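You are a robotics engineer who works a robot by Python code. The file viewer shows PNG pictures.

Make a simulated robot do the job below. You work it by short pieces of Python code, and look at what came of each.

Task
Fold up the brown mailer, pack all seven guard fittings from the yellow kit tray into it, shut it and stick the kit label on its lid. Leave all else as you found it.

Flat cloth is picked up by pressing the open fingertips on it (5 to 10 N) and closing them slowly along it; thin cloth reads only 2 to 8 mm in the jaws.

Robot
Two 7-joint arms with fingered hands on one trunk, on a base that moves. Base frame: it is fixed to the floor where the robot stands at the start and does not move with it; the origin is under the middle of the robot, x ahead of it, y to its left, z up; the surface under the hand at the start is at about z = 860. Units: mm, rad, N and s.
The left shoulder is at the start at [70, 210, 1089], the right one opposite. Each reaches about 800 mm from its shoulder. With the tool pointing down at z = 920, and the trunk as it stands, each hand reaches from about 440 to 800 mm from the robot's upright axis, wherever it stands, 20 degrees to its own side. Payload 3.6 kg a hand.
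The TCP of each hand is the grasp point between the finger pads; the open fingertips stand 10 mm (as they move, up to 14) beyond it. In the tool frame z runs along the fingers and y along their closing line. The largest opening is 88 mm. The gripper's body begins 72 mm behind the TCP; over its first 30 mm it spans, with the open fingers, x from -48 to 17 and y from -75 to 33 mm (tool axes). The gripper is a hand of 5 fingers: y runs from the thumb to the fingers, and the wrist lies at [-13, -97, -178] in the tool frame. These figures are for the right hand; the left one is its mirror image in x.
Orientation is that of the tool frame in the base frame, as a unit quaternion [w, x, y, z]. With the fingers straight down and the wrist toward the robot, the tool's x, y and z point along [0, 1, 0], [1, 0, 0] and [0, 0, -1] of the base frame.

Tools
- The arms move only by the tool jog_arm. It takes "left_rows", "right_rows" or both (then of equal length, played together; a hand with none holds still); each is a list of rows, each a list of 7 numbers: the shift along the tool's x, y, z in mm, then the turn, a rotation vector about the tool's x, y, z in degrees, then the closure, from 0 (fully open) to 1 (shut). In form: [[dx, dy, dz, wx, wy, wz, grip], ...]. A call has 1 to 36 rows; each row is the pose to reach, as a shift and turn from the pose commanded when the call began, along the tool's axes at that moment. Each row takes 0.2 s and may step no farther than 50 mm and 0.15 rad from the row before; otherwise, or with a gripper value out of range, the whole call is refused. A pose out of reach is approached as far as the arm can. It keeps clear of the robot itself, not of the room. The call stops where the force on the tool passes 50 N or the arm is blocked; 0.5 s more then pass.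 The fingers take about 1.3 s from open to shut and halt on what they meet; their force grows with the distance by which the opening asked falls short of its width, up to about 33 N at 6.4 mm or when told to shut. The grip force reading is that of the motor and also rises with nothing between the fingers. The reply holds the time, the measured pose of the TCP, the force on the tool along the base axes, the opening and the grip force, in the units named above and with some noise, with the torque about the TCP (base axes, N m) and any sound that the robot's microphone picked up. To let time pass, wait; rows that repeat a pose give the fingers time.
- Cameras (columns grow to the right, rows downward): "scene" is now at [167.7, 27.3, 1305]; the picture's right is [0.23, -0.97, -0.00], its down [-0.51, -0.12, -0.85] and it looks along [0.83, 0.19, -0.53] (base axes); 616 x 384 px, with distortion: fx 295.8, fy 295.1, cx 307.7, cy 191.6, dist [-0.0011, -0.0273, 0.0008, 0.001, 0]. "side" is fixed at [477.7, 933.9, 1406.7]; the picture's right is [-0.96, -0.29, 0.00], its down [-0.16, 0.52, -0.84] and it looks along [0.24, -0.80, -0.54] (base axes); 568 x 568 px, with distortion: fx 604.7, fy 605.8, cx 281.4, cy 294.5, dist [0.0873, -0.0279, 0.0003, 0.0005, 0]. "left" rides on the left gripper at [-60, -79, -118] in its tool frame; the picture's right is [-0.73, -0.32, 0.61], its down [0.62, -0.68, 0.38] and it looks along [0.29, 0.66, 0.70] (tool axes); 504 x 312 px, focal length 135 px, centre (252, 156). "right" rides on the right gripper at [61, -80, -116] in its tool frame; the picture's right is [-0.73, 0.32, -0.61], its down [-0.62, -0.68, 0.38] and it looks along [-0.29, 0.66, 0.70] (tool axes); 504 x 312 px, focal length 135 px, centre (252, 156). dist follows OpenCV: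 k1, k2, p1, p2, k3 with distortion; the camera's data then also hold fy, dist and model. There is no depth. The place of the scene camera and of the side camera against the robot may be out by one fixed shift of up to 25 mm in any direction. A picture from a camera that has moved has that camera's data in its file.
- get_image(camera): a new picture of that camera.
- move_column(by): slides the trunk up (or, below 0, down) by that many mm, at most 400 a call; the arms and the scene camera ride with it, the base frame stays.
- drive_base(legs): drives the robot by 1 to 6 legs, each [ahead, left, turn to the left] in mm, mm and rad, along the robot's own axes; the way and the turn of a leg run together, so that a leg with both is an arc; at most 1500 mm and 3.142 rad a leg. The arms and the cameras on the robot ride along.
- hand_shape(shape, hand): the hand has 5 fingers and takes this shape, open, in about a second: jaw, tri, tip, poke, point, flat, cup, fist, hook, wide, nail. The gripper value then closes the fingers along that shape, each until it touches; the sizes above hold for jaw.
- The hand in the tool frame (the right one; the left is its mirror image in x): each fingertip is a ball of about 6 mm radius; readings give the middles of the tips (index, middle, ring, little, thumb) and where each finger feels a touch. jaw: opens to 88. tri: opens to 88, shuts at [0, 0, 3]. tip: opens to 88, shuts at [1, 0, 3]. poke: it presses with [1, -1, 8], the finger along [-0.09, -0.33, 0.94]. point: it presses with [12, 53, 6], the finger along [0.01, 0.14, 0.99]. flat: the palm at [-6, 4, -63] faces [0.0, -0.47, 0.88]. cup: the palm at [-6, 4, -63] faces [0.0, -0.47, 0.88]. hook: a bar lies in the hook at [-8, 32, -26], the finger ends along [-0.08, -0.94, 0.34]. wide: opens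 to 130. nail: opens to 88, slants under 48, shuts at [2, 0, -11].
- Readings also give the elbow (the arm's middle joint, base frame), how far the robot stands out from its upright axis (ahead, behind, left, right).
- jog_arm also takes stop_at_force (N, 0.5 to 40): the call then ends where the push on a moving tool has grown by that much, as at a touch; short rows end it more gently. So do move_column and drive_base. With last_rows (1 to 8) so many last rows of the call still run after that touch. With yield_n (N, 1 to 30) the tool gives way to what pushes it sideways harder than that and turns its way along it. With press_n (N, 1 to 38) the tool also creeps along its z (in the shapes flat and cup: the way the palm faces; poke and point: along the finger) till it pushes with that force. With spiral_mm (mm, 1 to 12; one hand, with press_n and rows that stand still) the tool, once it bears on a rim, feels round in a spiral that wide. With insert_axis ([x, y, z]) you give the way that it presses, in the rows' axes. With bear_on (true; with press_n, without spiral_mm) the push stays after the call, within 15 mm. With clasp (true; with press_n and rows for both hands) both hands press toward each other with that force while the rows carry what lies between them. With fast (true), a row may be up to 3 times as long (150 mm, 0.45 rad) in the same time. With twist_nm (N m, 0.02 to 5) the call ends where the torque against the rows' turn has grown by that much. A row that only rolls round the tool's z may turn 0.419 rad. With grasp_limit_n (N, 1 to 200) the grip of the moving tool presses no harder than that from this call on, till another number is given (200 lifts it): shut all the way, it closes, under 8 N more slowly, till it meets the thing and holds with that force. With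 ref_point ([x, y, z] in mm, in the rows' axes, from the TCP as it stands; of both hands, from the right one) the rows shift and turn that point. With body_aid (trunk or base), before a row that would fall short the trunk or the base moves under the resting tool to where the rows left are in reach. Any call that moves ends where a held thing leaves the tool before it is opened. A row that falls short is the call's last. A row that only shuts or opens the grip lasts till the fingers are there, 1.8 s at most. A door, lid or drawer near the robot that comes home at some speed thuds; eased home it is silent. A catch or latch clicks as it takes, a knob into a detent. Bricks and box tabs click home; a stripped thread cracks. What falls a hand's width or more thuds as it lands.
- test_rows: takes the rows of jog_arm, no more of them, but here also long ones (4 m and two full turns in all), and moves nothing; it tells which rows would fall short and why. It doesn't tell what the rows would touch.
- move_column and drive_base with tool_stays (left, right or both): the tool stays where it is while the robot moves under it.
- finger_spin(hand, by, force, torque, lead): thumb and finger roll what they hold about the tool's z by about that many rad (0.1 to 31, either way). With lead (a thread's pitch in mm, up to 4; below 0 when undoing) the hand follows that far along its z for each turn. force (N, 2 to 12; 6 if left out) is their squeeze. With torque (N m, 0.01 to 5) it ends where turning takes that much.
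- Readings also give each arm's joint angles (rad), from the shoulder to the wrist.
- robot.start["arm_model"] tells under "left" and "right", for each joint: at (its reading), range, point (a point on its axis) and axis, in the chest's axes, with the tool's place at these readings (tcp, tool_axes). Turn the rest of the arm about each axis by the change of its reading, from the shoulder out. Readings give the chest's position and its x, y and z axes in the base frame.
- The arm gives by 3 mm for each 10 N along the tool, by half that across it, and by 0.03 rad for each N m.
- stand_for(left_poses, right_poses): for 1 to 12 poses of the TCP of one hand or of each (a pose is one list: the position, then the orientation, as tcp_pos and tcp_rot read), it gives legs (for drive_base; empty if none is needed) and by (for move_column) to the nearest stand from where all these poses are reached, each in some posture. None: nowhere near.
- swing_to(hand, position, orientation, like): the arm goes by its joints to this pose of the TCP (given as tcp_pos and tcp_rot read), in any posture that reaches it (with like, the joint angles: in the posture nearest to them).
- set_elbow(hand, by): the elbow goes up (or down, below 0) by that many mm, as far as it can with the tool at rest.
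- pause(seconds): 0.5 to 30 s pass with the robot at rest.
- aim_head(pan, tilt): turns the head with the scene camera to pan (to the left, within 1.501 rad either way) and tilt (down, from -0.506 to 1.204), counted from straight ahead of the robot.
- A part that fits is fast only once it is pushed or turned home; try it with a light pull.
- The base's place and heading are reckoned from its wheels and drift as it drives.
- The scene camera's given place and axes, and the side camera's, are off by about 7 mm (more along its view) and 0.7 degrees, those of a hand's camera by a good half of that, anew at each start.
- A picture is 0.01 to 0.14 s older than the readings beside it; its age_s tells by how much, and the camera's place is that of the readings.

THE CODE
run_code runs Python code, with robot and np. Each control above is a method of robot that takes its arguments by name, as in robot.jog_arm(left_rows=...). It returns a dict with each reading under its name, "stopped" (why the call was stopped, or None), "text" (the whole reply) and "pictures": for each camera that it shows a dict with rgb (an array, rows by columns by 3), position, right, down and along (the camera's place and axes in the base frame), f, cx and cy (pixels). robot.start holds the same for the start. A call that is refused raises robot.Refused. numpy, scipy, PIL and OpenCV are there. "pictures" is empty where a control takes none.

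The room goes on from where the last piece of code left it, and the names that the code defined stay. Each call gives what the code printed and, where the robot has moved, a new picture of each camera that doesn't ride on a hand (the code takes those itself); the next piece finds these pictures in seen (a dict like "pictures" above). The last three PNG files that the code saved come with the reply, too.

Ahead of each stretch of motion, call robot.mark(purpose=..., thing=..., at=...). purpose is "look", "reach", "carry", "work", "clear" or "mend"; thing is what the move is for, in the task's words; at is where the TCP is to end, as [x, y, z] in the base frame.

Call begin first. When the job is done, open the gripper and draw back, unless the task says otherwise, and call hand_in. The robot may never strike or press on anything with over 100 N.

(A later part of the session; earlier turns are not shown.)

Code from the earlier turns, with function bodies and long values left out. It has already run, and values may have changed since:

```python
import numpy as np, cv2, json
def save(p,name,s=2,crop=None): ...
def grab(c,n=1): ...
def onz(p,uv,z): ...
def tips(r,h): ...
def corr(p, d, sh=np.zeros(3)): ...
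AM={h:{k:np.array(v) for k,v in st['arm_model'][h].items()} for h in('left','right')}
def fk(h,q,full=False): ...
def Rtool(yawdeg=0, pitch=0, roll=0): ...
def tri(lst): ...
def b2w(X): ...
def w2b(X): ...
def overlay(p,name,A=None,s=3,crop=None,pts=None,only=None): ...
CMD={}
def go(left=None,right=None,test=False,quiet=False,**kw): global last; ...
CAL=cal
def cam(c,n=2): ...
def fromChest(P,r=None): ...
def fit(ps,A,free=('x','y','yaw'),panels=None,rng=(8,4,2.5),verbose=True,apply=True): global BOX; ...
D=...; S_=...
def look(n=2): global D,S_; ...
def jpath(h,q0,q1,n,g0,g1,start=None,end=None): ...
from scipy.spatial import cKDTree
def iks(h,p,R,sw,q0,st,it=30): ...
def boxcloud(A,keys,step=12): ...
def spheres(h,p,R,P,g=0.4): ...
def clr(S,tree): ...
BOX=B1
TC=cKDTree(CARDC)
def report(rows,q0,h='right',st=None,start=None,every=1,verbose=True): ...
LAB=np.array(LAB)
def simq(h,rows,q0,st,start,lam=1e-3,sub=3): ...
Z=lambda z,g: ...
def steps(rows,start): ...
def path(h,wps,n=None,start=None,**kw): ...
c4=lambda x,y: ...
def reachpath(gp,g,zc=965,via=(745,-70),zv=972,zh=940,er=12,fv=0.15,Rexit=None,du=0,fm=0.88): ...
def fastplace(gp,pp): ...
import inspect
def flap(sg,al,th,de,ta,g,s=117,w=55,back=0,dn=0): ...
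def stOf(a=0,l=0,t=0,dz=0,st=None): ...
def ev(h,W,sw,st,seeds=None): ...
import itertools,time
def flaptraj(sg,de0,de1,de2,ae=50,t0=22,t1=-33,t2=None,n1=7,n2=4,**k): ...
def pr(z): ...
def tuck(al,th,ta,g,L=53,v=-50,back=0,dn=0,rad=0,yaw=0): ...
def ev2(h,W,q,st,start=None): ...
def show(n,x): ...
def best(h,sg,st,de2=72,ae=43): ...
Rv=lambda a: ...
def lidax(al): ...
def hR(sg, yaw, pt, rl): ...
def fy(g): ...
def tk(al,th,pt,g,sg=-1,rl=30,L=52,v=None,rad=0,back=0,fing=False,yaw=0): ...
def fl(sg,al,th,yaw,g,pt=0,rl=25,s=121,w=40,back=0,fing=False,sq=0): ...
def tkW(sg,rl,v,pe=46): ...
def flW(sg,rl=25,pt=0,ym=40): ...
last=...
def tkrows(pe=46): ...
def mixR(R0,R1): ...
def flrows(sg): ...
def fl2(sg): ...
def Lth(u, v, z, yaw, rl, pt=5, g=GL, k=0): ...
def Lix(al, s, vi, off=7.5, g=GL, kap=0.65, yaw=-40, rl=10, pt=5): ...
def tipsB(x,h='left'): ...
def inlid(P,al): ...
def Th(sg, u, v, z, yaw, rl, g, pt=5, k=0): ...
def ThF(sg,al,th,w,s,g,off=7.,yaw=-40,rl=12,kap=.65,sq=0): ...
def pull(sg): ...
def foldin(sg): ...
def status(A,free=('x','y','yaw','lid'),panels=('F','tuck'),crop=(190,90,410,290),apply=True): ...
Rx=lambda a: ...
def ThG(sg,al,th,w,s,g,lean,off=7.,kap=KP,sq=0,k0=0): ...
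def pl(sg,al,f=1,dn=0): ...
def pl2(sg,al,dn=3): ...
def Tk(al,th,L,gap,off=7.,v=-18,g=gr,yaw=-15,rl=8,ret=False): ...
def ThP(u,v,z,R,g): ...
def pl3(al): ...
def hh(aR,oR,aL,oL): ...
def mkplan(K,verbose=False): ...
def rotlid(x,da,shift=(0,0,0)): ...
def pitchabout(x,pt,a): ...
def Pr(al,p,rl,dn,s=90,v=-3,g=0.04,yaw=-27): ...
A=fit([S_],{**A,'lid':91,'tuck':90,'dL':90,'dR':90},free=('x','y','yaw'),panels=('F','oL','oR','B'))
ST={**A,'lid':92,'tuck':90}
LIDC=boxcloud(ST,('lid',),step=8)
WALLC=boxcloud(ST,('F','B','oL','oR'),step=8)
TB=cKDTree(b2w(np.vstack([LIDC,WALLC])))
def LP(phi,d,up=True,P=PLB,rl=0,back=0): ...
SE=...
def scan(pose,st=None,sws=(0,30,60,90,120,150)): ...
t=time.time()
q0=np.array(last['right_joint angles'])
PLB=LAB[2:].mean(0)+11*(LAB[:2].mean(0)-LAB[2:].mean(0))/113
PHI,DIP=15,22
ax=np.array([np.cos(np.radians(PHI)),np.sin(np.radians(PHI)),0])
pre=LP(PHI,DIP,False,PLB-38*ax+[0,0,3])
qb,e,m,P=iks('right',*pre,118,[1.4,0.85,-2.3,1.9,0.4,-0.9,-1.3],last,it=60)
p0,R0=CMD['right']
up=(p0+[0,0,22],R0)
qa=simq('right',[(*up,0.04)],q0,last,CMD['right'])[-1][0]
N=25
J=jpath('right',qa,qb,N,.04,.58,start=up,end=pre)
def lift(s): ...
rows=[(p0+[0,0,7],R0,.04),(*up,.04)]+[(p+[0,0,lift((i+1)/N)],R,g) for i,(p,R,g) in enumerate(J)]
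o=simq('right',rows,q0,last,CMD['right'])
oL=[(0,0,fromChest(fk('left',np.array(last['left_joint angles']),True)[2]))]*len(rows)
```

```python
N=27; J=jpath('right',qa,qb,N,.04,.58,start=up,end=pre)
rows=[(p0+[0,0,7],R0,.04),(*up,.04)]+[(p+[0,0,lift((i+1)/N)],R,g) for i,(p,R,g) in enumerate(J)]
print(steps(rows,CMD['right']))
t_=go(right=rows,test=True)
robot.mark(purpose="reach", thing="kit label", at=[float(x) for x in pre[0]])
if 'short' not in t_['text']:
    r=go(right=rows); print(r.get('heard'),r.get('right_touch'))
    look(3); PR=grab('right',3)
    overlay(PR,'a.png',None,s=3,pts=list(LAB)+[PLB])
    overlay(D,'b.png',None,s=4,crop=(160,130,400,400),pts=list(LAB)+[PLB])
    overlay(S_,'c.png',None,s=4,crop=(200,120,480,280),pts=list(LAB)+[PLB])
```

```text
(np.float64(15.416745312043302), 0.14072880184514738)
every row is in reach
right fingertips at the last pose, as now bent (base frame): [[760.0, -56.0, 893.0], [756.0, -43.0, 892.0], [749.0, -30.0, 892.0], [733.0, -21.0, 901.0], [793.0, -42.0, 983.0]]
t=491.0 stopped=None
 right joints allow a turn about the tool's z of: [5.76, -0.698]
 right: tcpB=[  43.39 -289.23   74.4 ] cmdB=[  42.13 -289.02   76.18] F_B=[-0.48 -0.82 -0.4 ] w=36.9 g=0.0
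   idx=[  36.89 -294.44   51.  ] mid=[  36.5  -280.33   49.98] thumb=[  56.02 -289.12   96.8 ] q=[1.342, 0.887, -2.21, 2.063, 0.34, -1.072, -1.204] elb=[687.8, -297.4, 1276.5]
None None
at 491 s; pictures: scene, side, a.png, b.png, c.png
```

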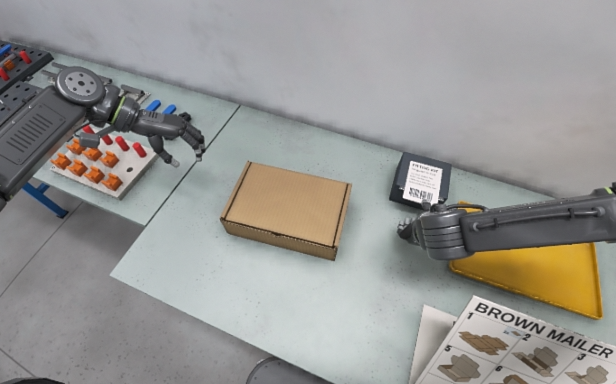

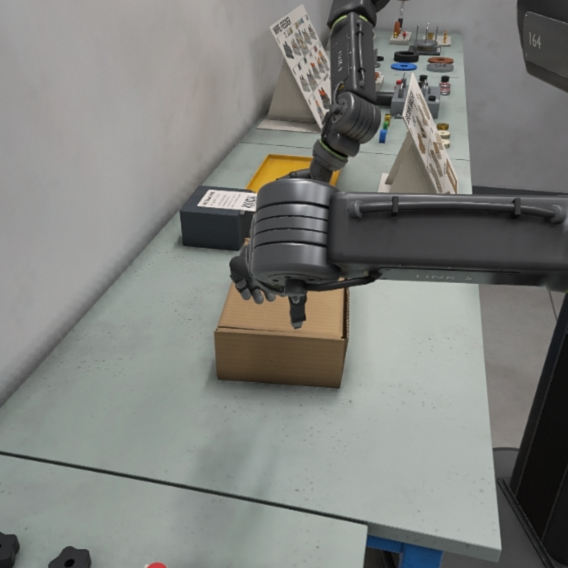

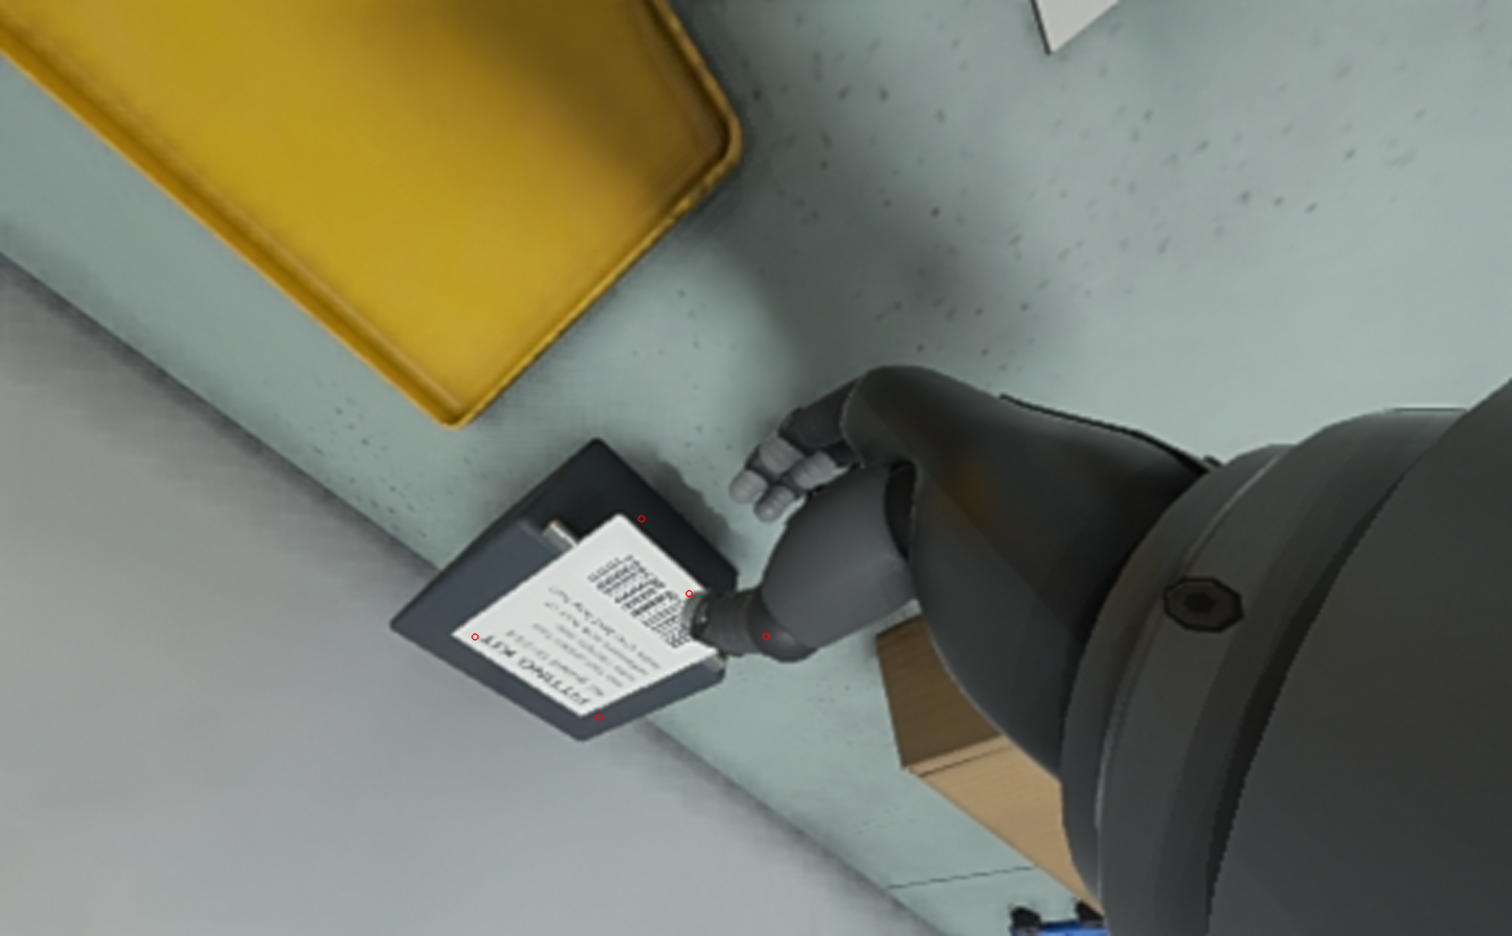

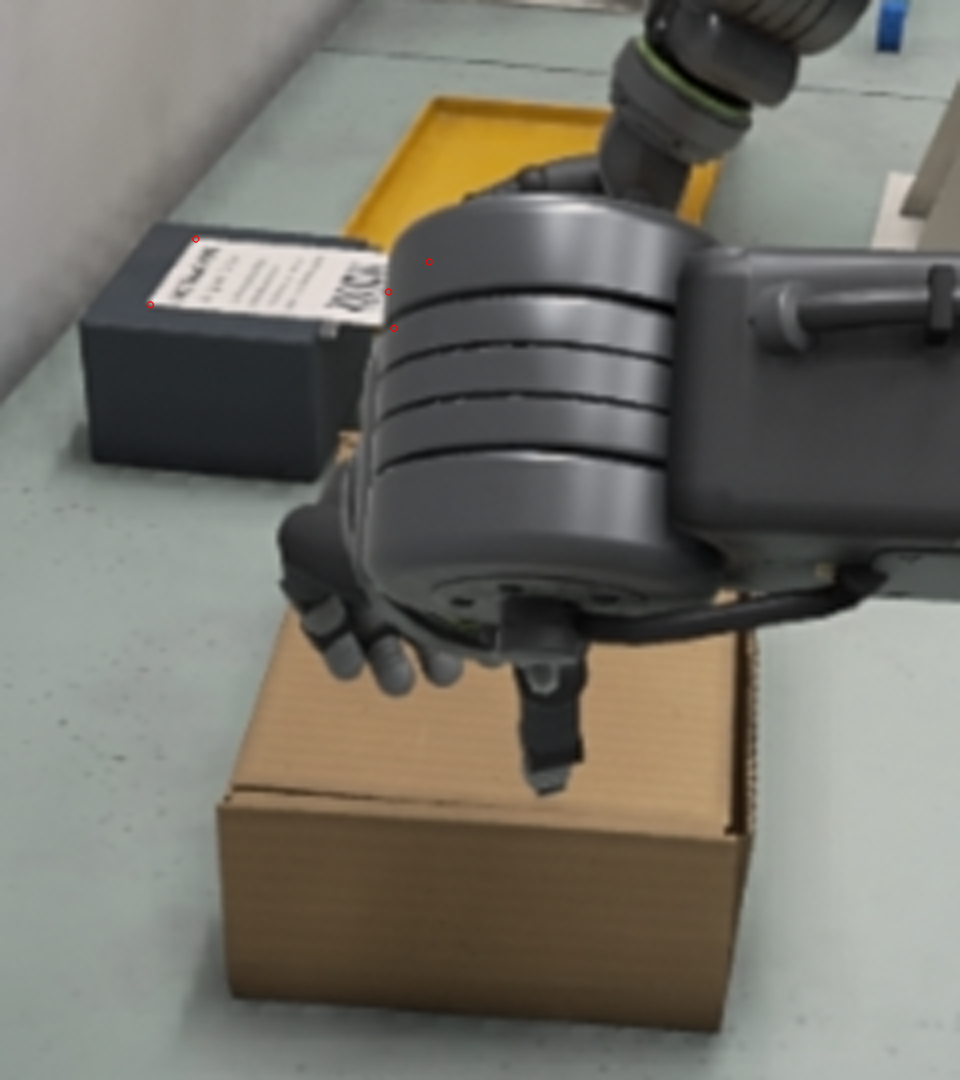

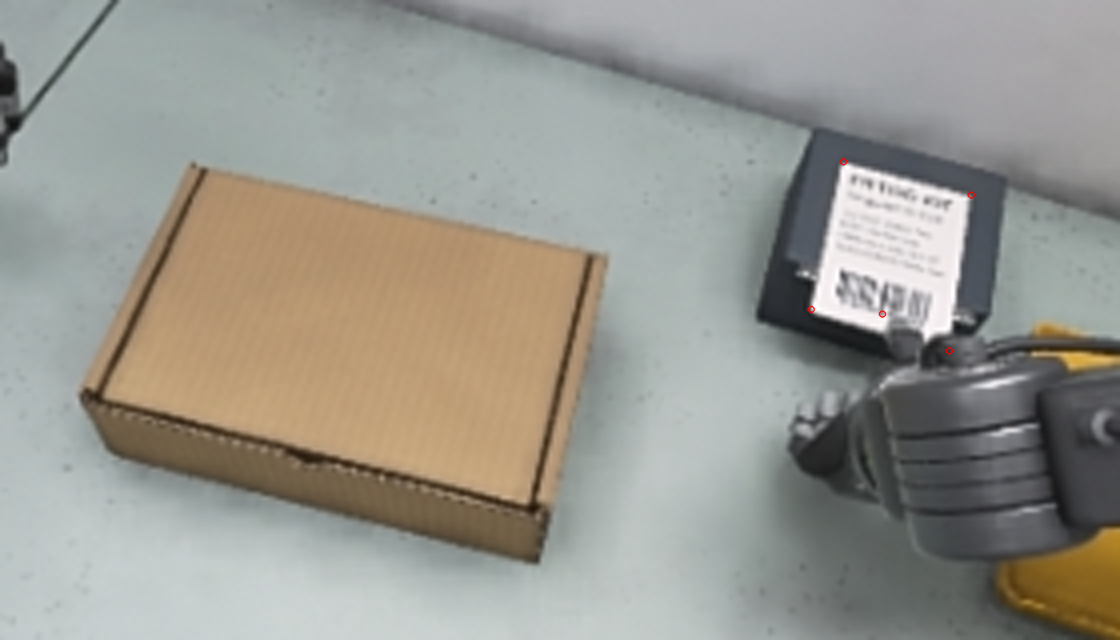

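```python
print(CAL.keys())
T=tips(last,'right'); print(T.round(1))
overlay(PR,'a.png',None,s=9,crop=(170,140,290,230),pts=list(T)+list(LAB))
if 'right' in CAL:
    PRc=corr(PR,*CAL['right']); overlay(PRc,'b.png',None,s=9,crop=(170,140,290,230),pts=list(T)+list(LAB))
overlay(S_,'c.png',None,s=12,crop=(385,170,450,245),pts=list(T)+list(LAB))
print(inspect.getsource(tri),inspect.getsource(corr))
```

```text
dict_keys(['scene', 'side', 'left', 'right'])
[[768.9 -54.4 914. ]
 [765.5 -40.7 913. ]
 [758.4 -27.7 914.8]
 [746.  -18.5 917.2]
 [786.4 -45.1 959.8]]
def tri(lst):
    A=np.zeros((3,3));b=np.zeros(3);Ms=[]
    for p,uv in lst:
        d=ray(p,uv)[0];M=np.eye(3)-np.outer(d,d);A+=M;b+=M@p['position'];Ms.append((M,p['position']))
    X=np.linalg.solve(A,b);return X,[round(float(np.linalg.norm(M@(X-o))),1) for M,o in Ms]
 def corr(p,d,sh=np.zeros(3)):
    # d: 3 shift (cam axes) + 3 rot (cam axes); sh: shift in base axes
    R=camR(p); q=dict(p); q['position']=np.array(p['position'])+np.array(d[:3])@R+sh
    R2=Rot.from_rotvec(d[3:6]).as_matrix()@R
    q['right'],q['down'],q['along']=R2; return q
at 491 s; pictures: a.png, b.png, c.png
```

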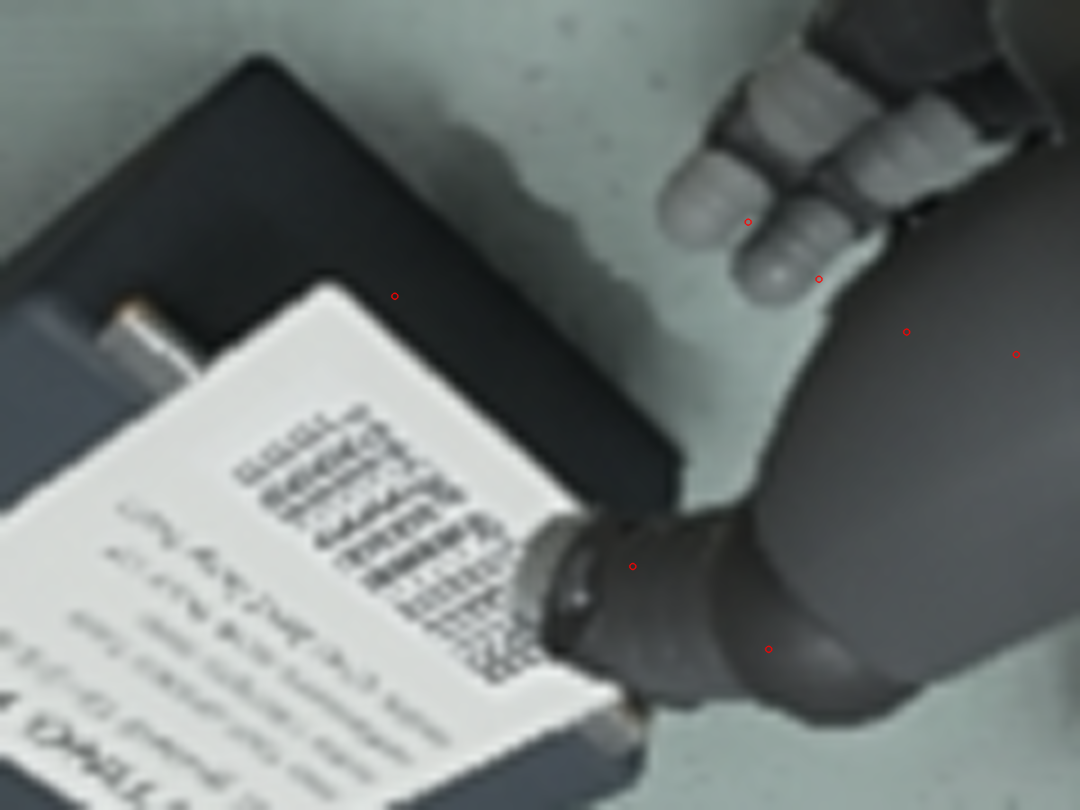

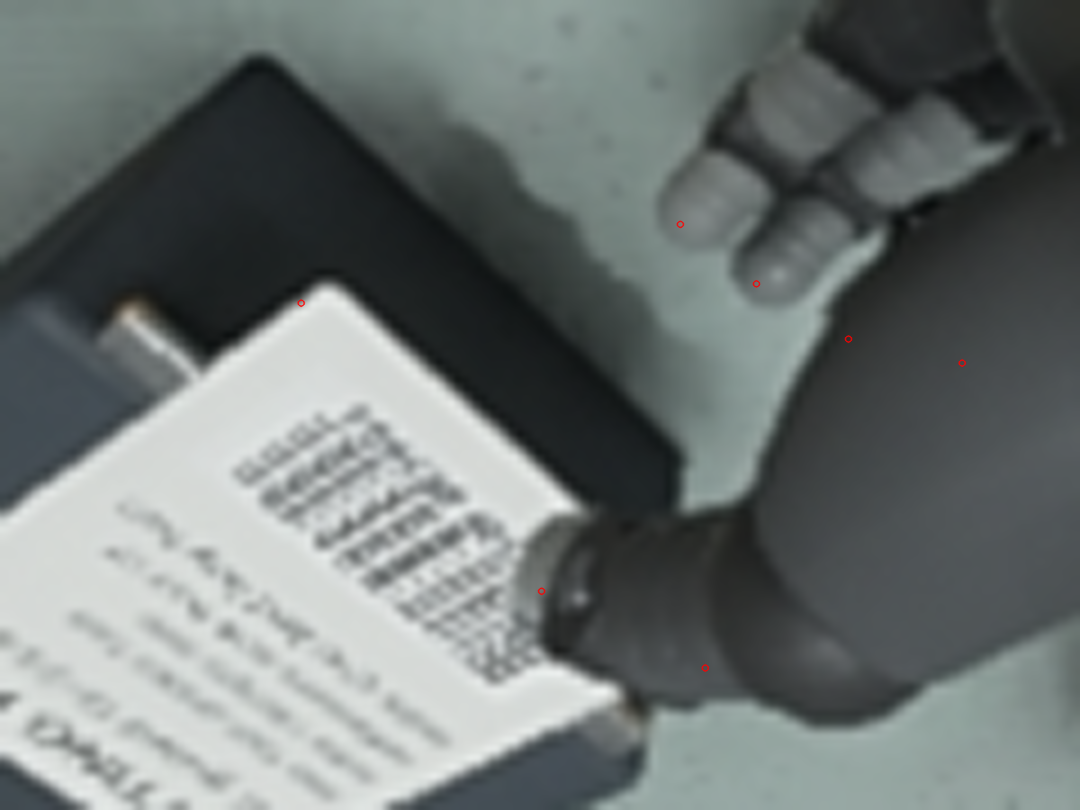

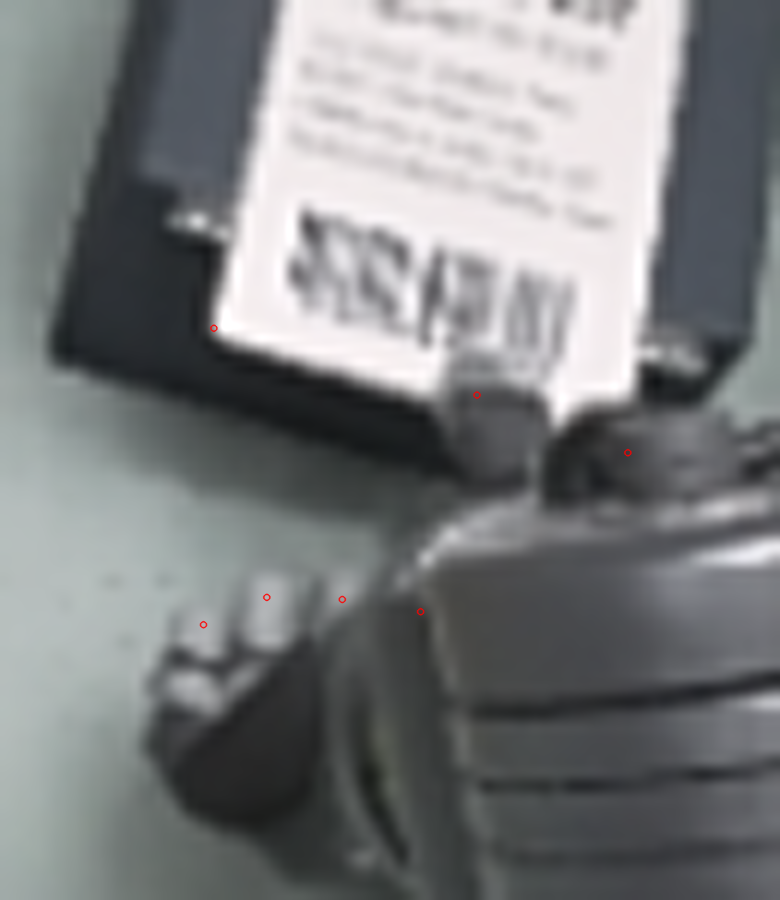

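```python
gp=LP(PHI,DIP,False,PLB+[-0.5,0,1.5])
rows=path('right',[(*gp,.7)],n=5)+[(*gp,1.)]
robot.mark(purpose="reach", thing="kit label", at=[float(x) for x in gp[0]])
r=go(right=rows,grasp_limit_n=12)
print(r.get('right_touch'),r['right_fingertips'],r['right_contact_force'],r.get('heard')); print(tips(r,'right').round(1))
look(2); PR=cam('right',2)
overlay(PR,'a.png',None,s=6,crop=(140,120,320,260),pts=list(LAB))
overlay(S_,'c.png',None,s=8,crop=(375,140,475,245),pts=list(LAB))
```

```text
t=494.0 stopped=None
 right_touch: [[6.1, 1.1, -9.0], -, -, -, [0.4, -3.7, 5.0]]
 right joints allow a turn about the tool's z of: [1.396, -0.873]
 right: tcpB=[  79.73 -286.38   75.1 ] cmdB=[  79.59 -287.09   74.68] F_B=[-1.03 -1.92  2.9 ] w=0.0 g=12.2
   idx=[  82.36 -291.73   70.  ] mid=[  79.46 -277.15   70.55] thumb=[  85.92 -286.31   80.79] q=[1.368, 0.853, -2.189, 1.944, 0.422, -0.986, -1.272] elb=[692.3, -288.6, 1279.0]
[[6.1, 1.1, -9.0], None, None, None, [0.4, -3.7, 5.0]] [[5.5, 3.8, 4.1], [-9.2, 4.2, 1.9], [-23.1, 0.0, 0.2], [-36.0, 2.5, -9.9], [0.2, -7.6, 3.6]] [-0.6, -2.1, 2.9] None
[[812.7 -42.1 933. ]
 [806.8 -28.4 933.6]
 [803.2 -15.  938.2]
 [789.9  -5.3 939.7]
 [815.  -36.  943.8]]
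at 494 s; pictures: scene, side, a.png, c.png
```

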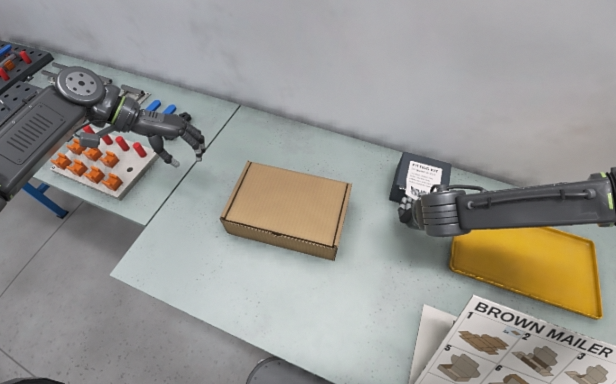

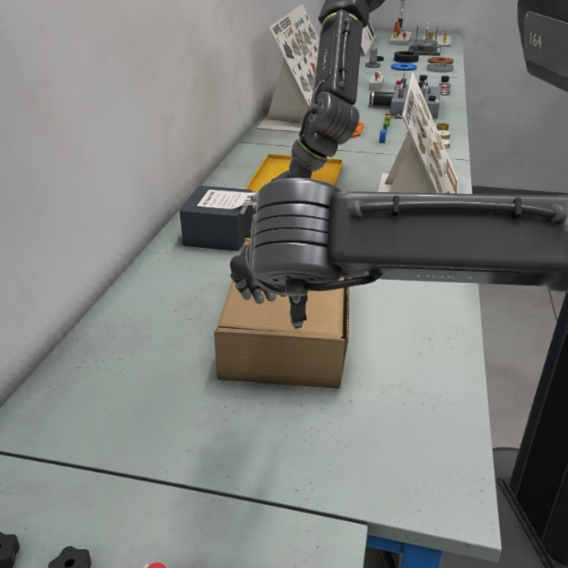

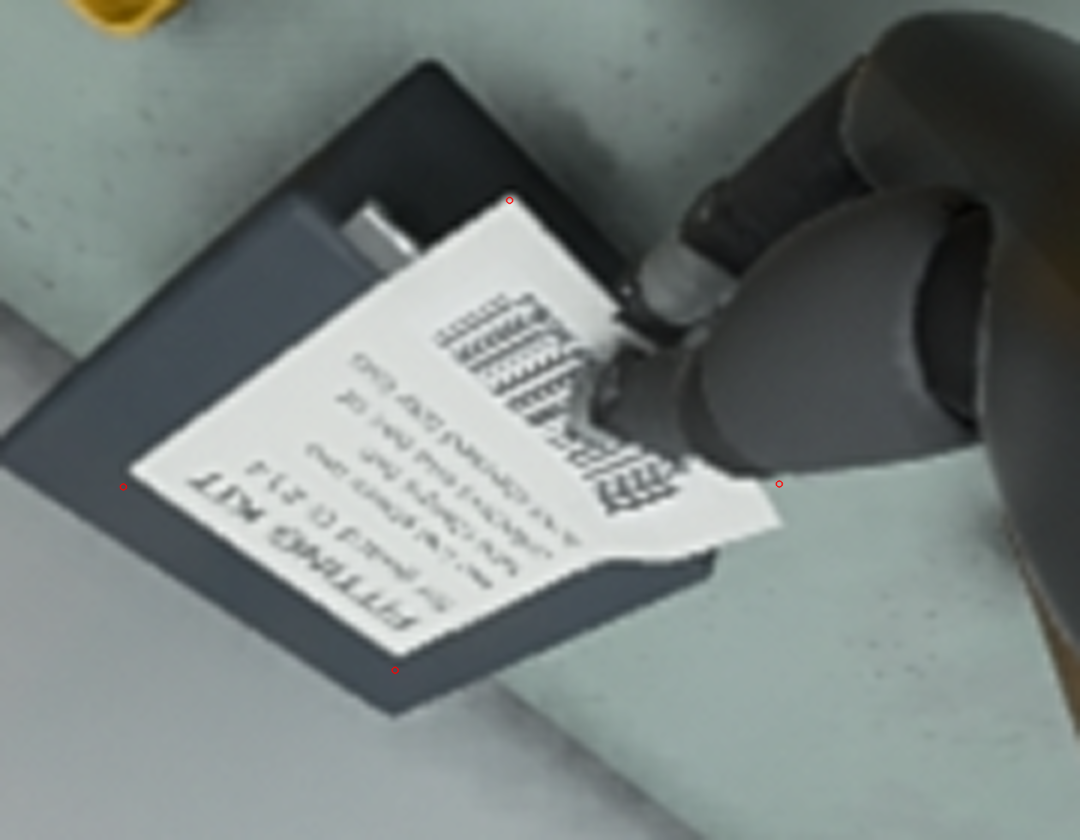

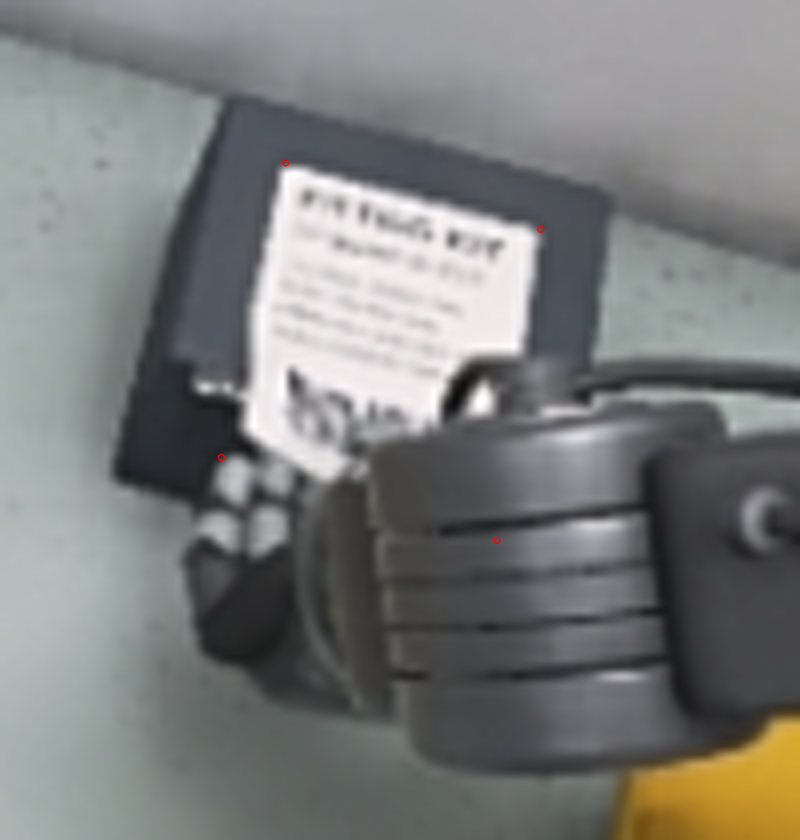

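```python
la=(LAB[:2].mean(0)-LAB[2:].mean(0)); la[2]=0; la/=np.linalg.norm(la)
P0=PLB+[-0.5,0,1.5]
def peel(l,dip): return (*LP(PHI,dip,False,P0+la*0.33*l+[0,0,.74*l]),1.)
rows=[peel(l,22+.2*l) for l in (5,12,20,28,36,44,50)]
robot.mark(purpose="work", thing="kit label", at=[float(x) for x in rows[-1][0]])
r=go(right=rows,stop_at_force=9)
print(r.get('right_touch'),r['right_fingertips'],r['right_contact_force'],r.get('heard'))
look(2); PR=cam('right',2)
overlay(PR,'a.png',None,s=6,crop=(120,100,320,260),pts=list(LAB))
overlay(D,'b.png',None,s=8,crop=(170,150,290,260))
overlay(S_,'c.png',None,s=8,crop=(375,140,475,245),pts=list(LAB))
```

```text
t=496.9 stopped=None
 right_touch: [[3.7, 0.4, 4.0], [-8.9, 2.3, 1.7], -, -, [-0.1, -0.1, 2.7]]
 right joints allow a turn about the tool's z of: [3.142, -1.047]
 right: tcpB=[  97.06 -289.02  112.3 ] cmdB=[  96.26 -288.63  112.15] F_B=[-0.28 -0.35  1.  ] w=0.0 g=12.2
   idx=[  98.67 -293.05  107.98] mid=[  95.09 -279.49  106.08] thumb=[ 101.65 -287.42  114.46] q=[1.552, 0.871, -2.189, 1.923, 0.862, -0.937, -1.566] elb=[696.9, -292.2, 1318.7]
[[3.7, 0.4, 4.0], [-8.9, 2.3, 1.7], None, None, [-0.1, -0.1, 2.7]] [[4.1, 2.9, 3.5], [-9.6, 6.1, 2.0], [-23.3, -1.0, 1.2], [-35.0, 1.1, -9.7], [-1.4, -4.3, 2.8]] [-0.2, -0.4, 1.0] None
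at 497 s; pictures: scene, side, a.png, b.png, c.png
```

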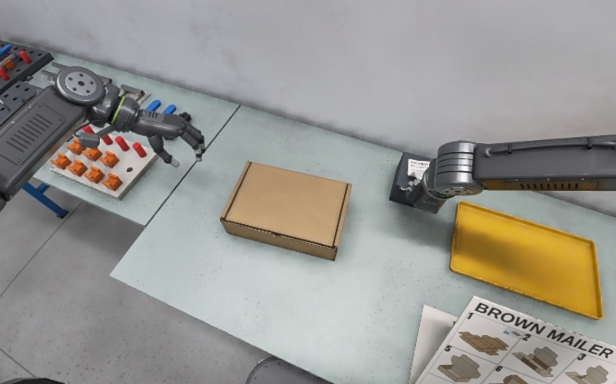

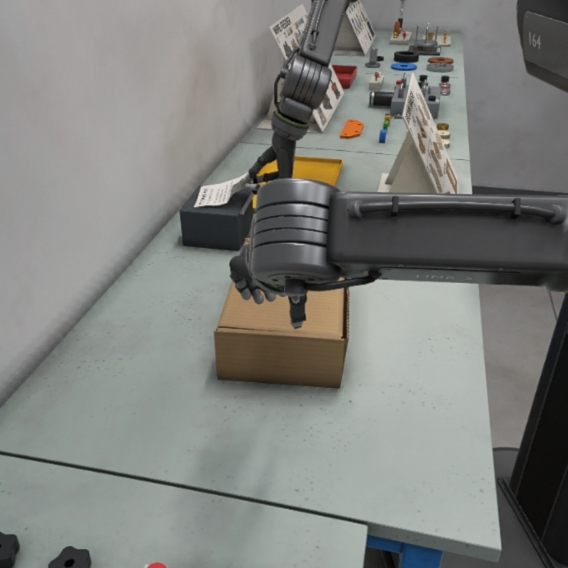

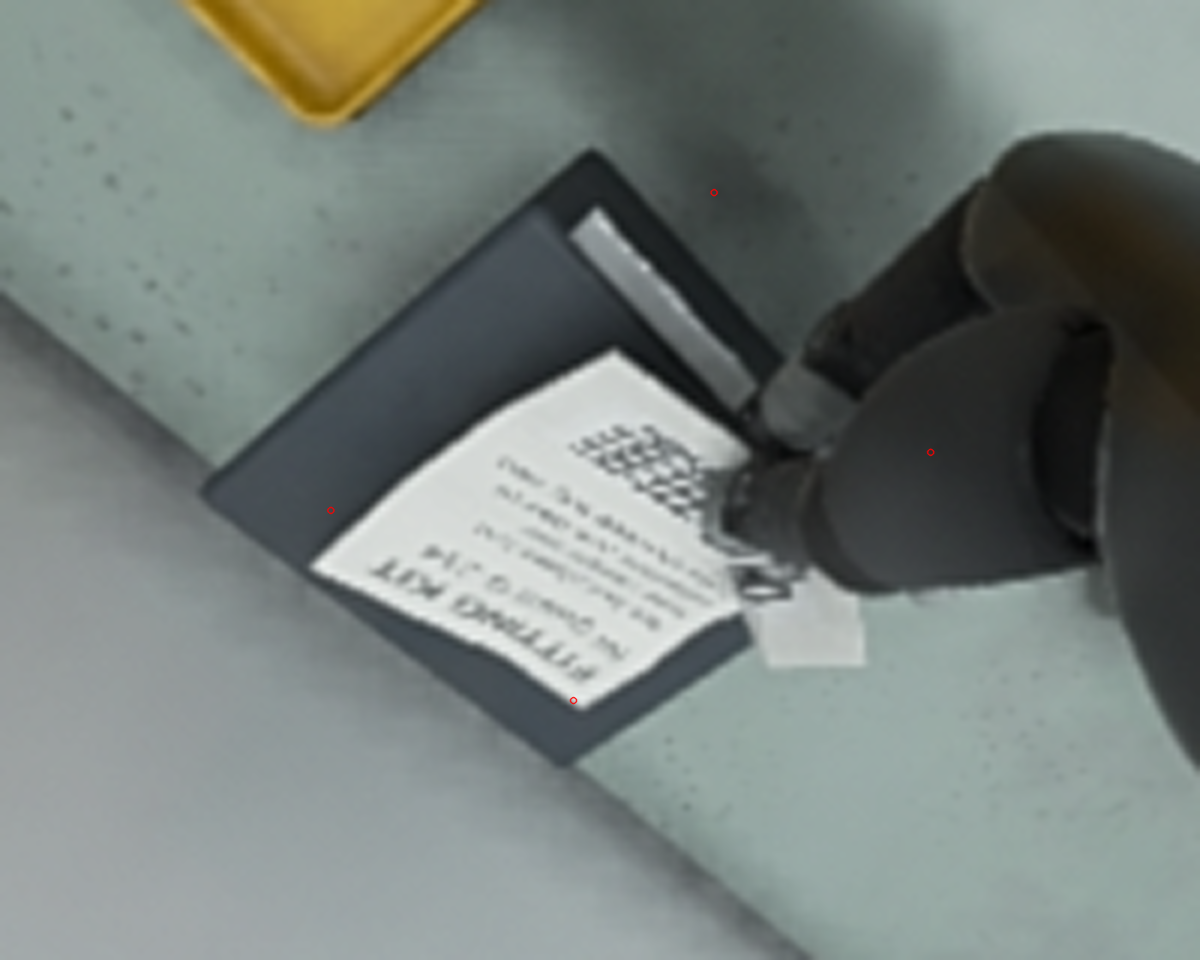

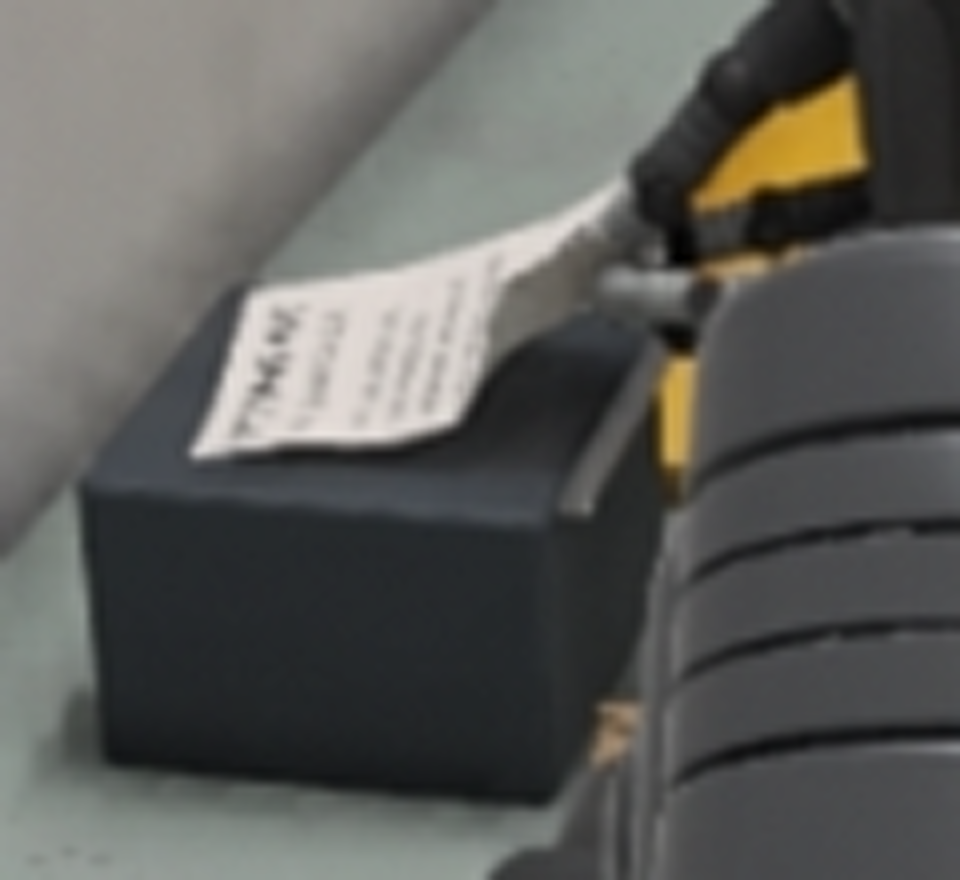

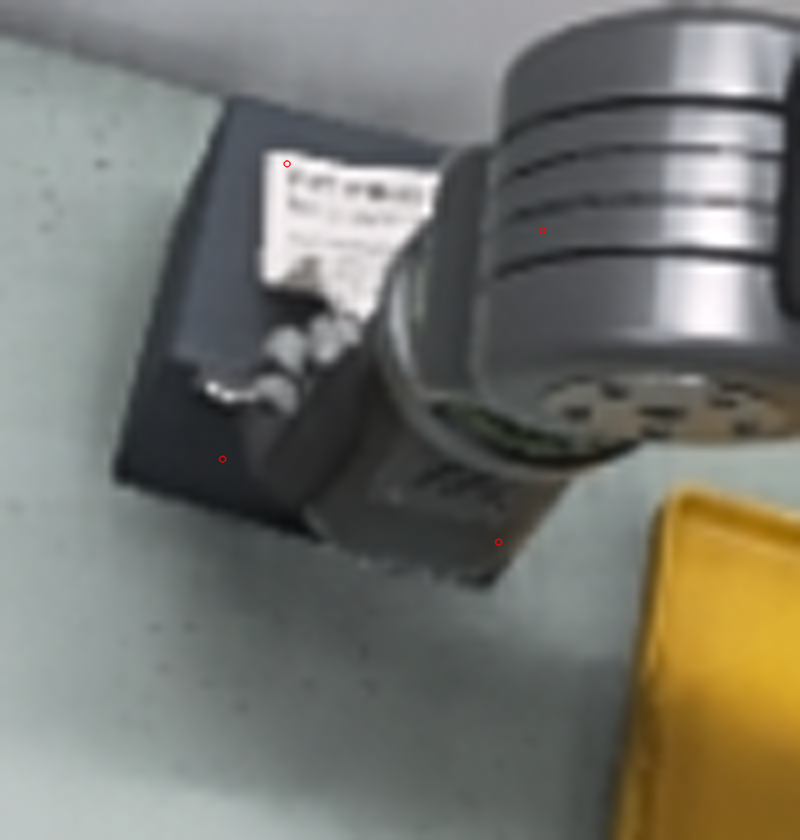

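```python
look(2); A=fit([S_],{**ST,'lid':91.5},free=('x','y','yaw'),panels=('F','oL','oR','B'),apply=False)
# box pose from the four top corners of the walls, seen by the scene camera
cs=np.array([[200+192/4,120+163/4],[200+608/4,120+256/4],[200+551/4,120+513/4],[200+80/4,120+393/4]])
C=np.array([onz(S_,c,863+79)[0] if np.ndim(onz(S_,c,942))>1 else onz(S_,c,942) for c in cs]); print(C.round(1),w2b(C).round(1))
yw=np.arctan2(*((C[0]-C[1]+C[3]-C[2])[[1,0]]))-np.pi/2; print('yaw',yw,'centre',C.mean(0))
BOX=dict(o=np.r_[C.mean(0)[:2],863.],yaw=yw)
W=[(*LP(PHI,30,False,np.array([822,-30,1015.])),1.),(*LP(PHI,26,False,np.array([745,60,1042.])),1.),(*LP(PHI,24,False,b2w([-40,-45,172])),1.),(*LP(PHI,24,False,b2w([-42,-20,165])),1.)]
rows=path('right',W,v=32); q=report(rows,last['right_joint angles'],every=3)
```

```text
fit {'x': 0.0, 'y': -0.8, 'yaw': -0.6} n [128] mad 0.61
[[724.9 366.5 942. ]
 [774.1 114.3 942. ]
 [614.4  81.3 942. ]
 [564.3 334.1 942. ]] [[  83.2  126.1   79. ]
 [  77.9 -130.7   79. ]
 [ -85.3 -129.    79. ]
 [ -80.5  128.6   79. ]]
yaw 0.1942702728886747 centre [669.41 224.05 942.  ]
0 [825. -36. 988.] [ 1.57  0.89 -2.17  1.95  0.87 -0.97 -1.58] e0 sw112 card132(12) lid138(21) wall128(21) disp35 dq0.03 d384
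3 [ 793.   -0. 1034.] [ 1.6   0.84 -2.09  2.11  0.85 -1.15 -1.44] e0 sw107 card139(12) lid121(21) wall113(21) disp87 dq0.09 d347
6 [ 725.   76. 1043.] [ 1.56  0.54 -2.04  2.14  0.83 -1.35 -1.16] e0 sw104 card151(11) lid75(21) wall71(21) disp129 dq0.10 d339
9 [ 655.  141. 1039.] [ 1.62  0.17 -2.1   2.06  0.93 -1.38 -0.88] e0 sw110 card178(19) lid66(21) wall66(21) disp199 dq0.12 d358
12 [ 629.  196. 1029.] [ 1.61 -0.05 -2.1   1.87  1.01 -1.36 -0.86] e0 sw112 card195(3) lid58(21) wall56(21) disp243 dq0.04 d401
=> emax 0.0 card 132 lid 58 wall 56 disp 35 dqmax 0.13 margin 0.03 d 338-401 sw_end 112 [ 1.61 -0.05 -2.1   1.87  1.01 -1.36 -0.86]
at 497 s; pictures: none, as the robot has not moved
```

```python
robot.mark(purpose="carry", thing="kit label", at=[float(x) for x in rows[-1][0]])
r=go(right=rows)
print(r.get('right_touch'),r['right_fingertips'],r['right_contact_force'],r.get('heard'))
look(2); PR=cam('right',2); PL=cam('left',2)
overlay(PR,'a.png',None,s=5,crop=(100,80,340,280))
overlay(PL,'b.png',None,s=6,crop=(200,30,380,200))
overlay(S_,'c.png',None,s=6,crop=(200,120,400,290))
```

```text
t=500.0 stopped=None
 right_touch: [[4.4, -0.4, 3.8], [-9.3, 1.0, 1.9], -, -, [0.5, -0.5, 3.4]]
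 right joints allow a turn about the tool's z of: [3.491, -0.698]
 right: tcpB=[-44.01 -20.03 166.1 ] cmdB=[-44.73 -20.18 166.22] F_B=[-0.53  0.41 -0.2 ] w=0.0 g=12.7
   idx=[-41.73 -23.99 162.03] mid=[-45.34 -10.51 160.37] thumb=[-40.14 -19.77 168.64] q=[1.597, -0.03, -2.079, 1.885, 0.997, -1.382, -0.867] elb=[668.5, -22.7, 1332.4]
[[4.4, -0.4, 3.8], [-9.3, 1.0, 1.9], None, None, [0.5, -0.5, 3.4]] [[4.1, 2.9, 3.5], [-9.6, 5.5, 1.7], [-23.3, -1.0, 1.2], [-35.0, 1.1, -9.7], [0.0, -3.9, 2.5]] [-0.6, 0.3, -0.2] None
at 500 s; pictures: scene, side, a.png, b.png, c.png
```

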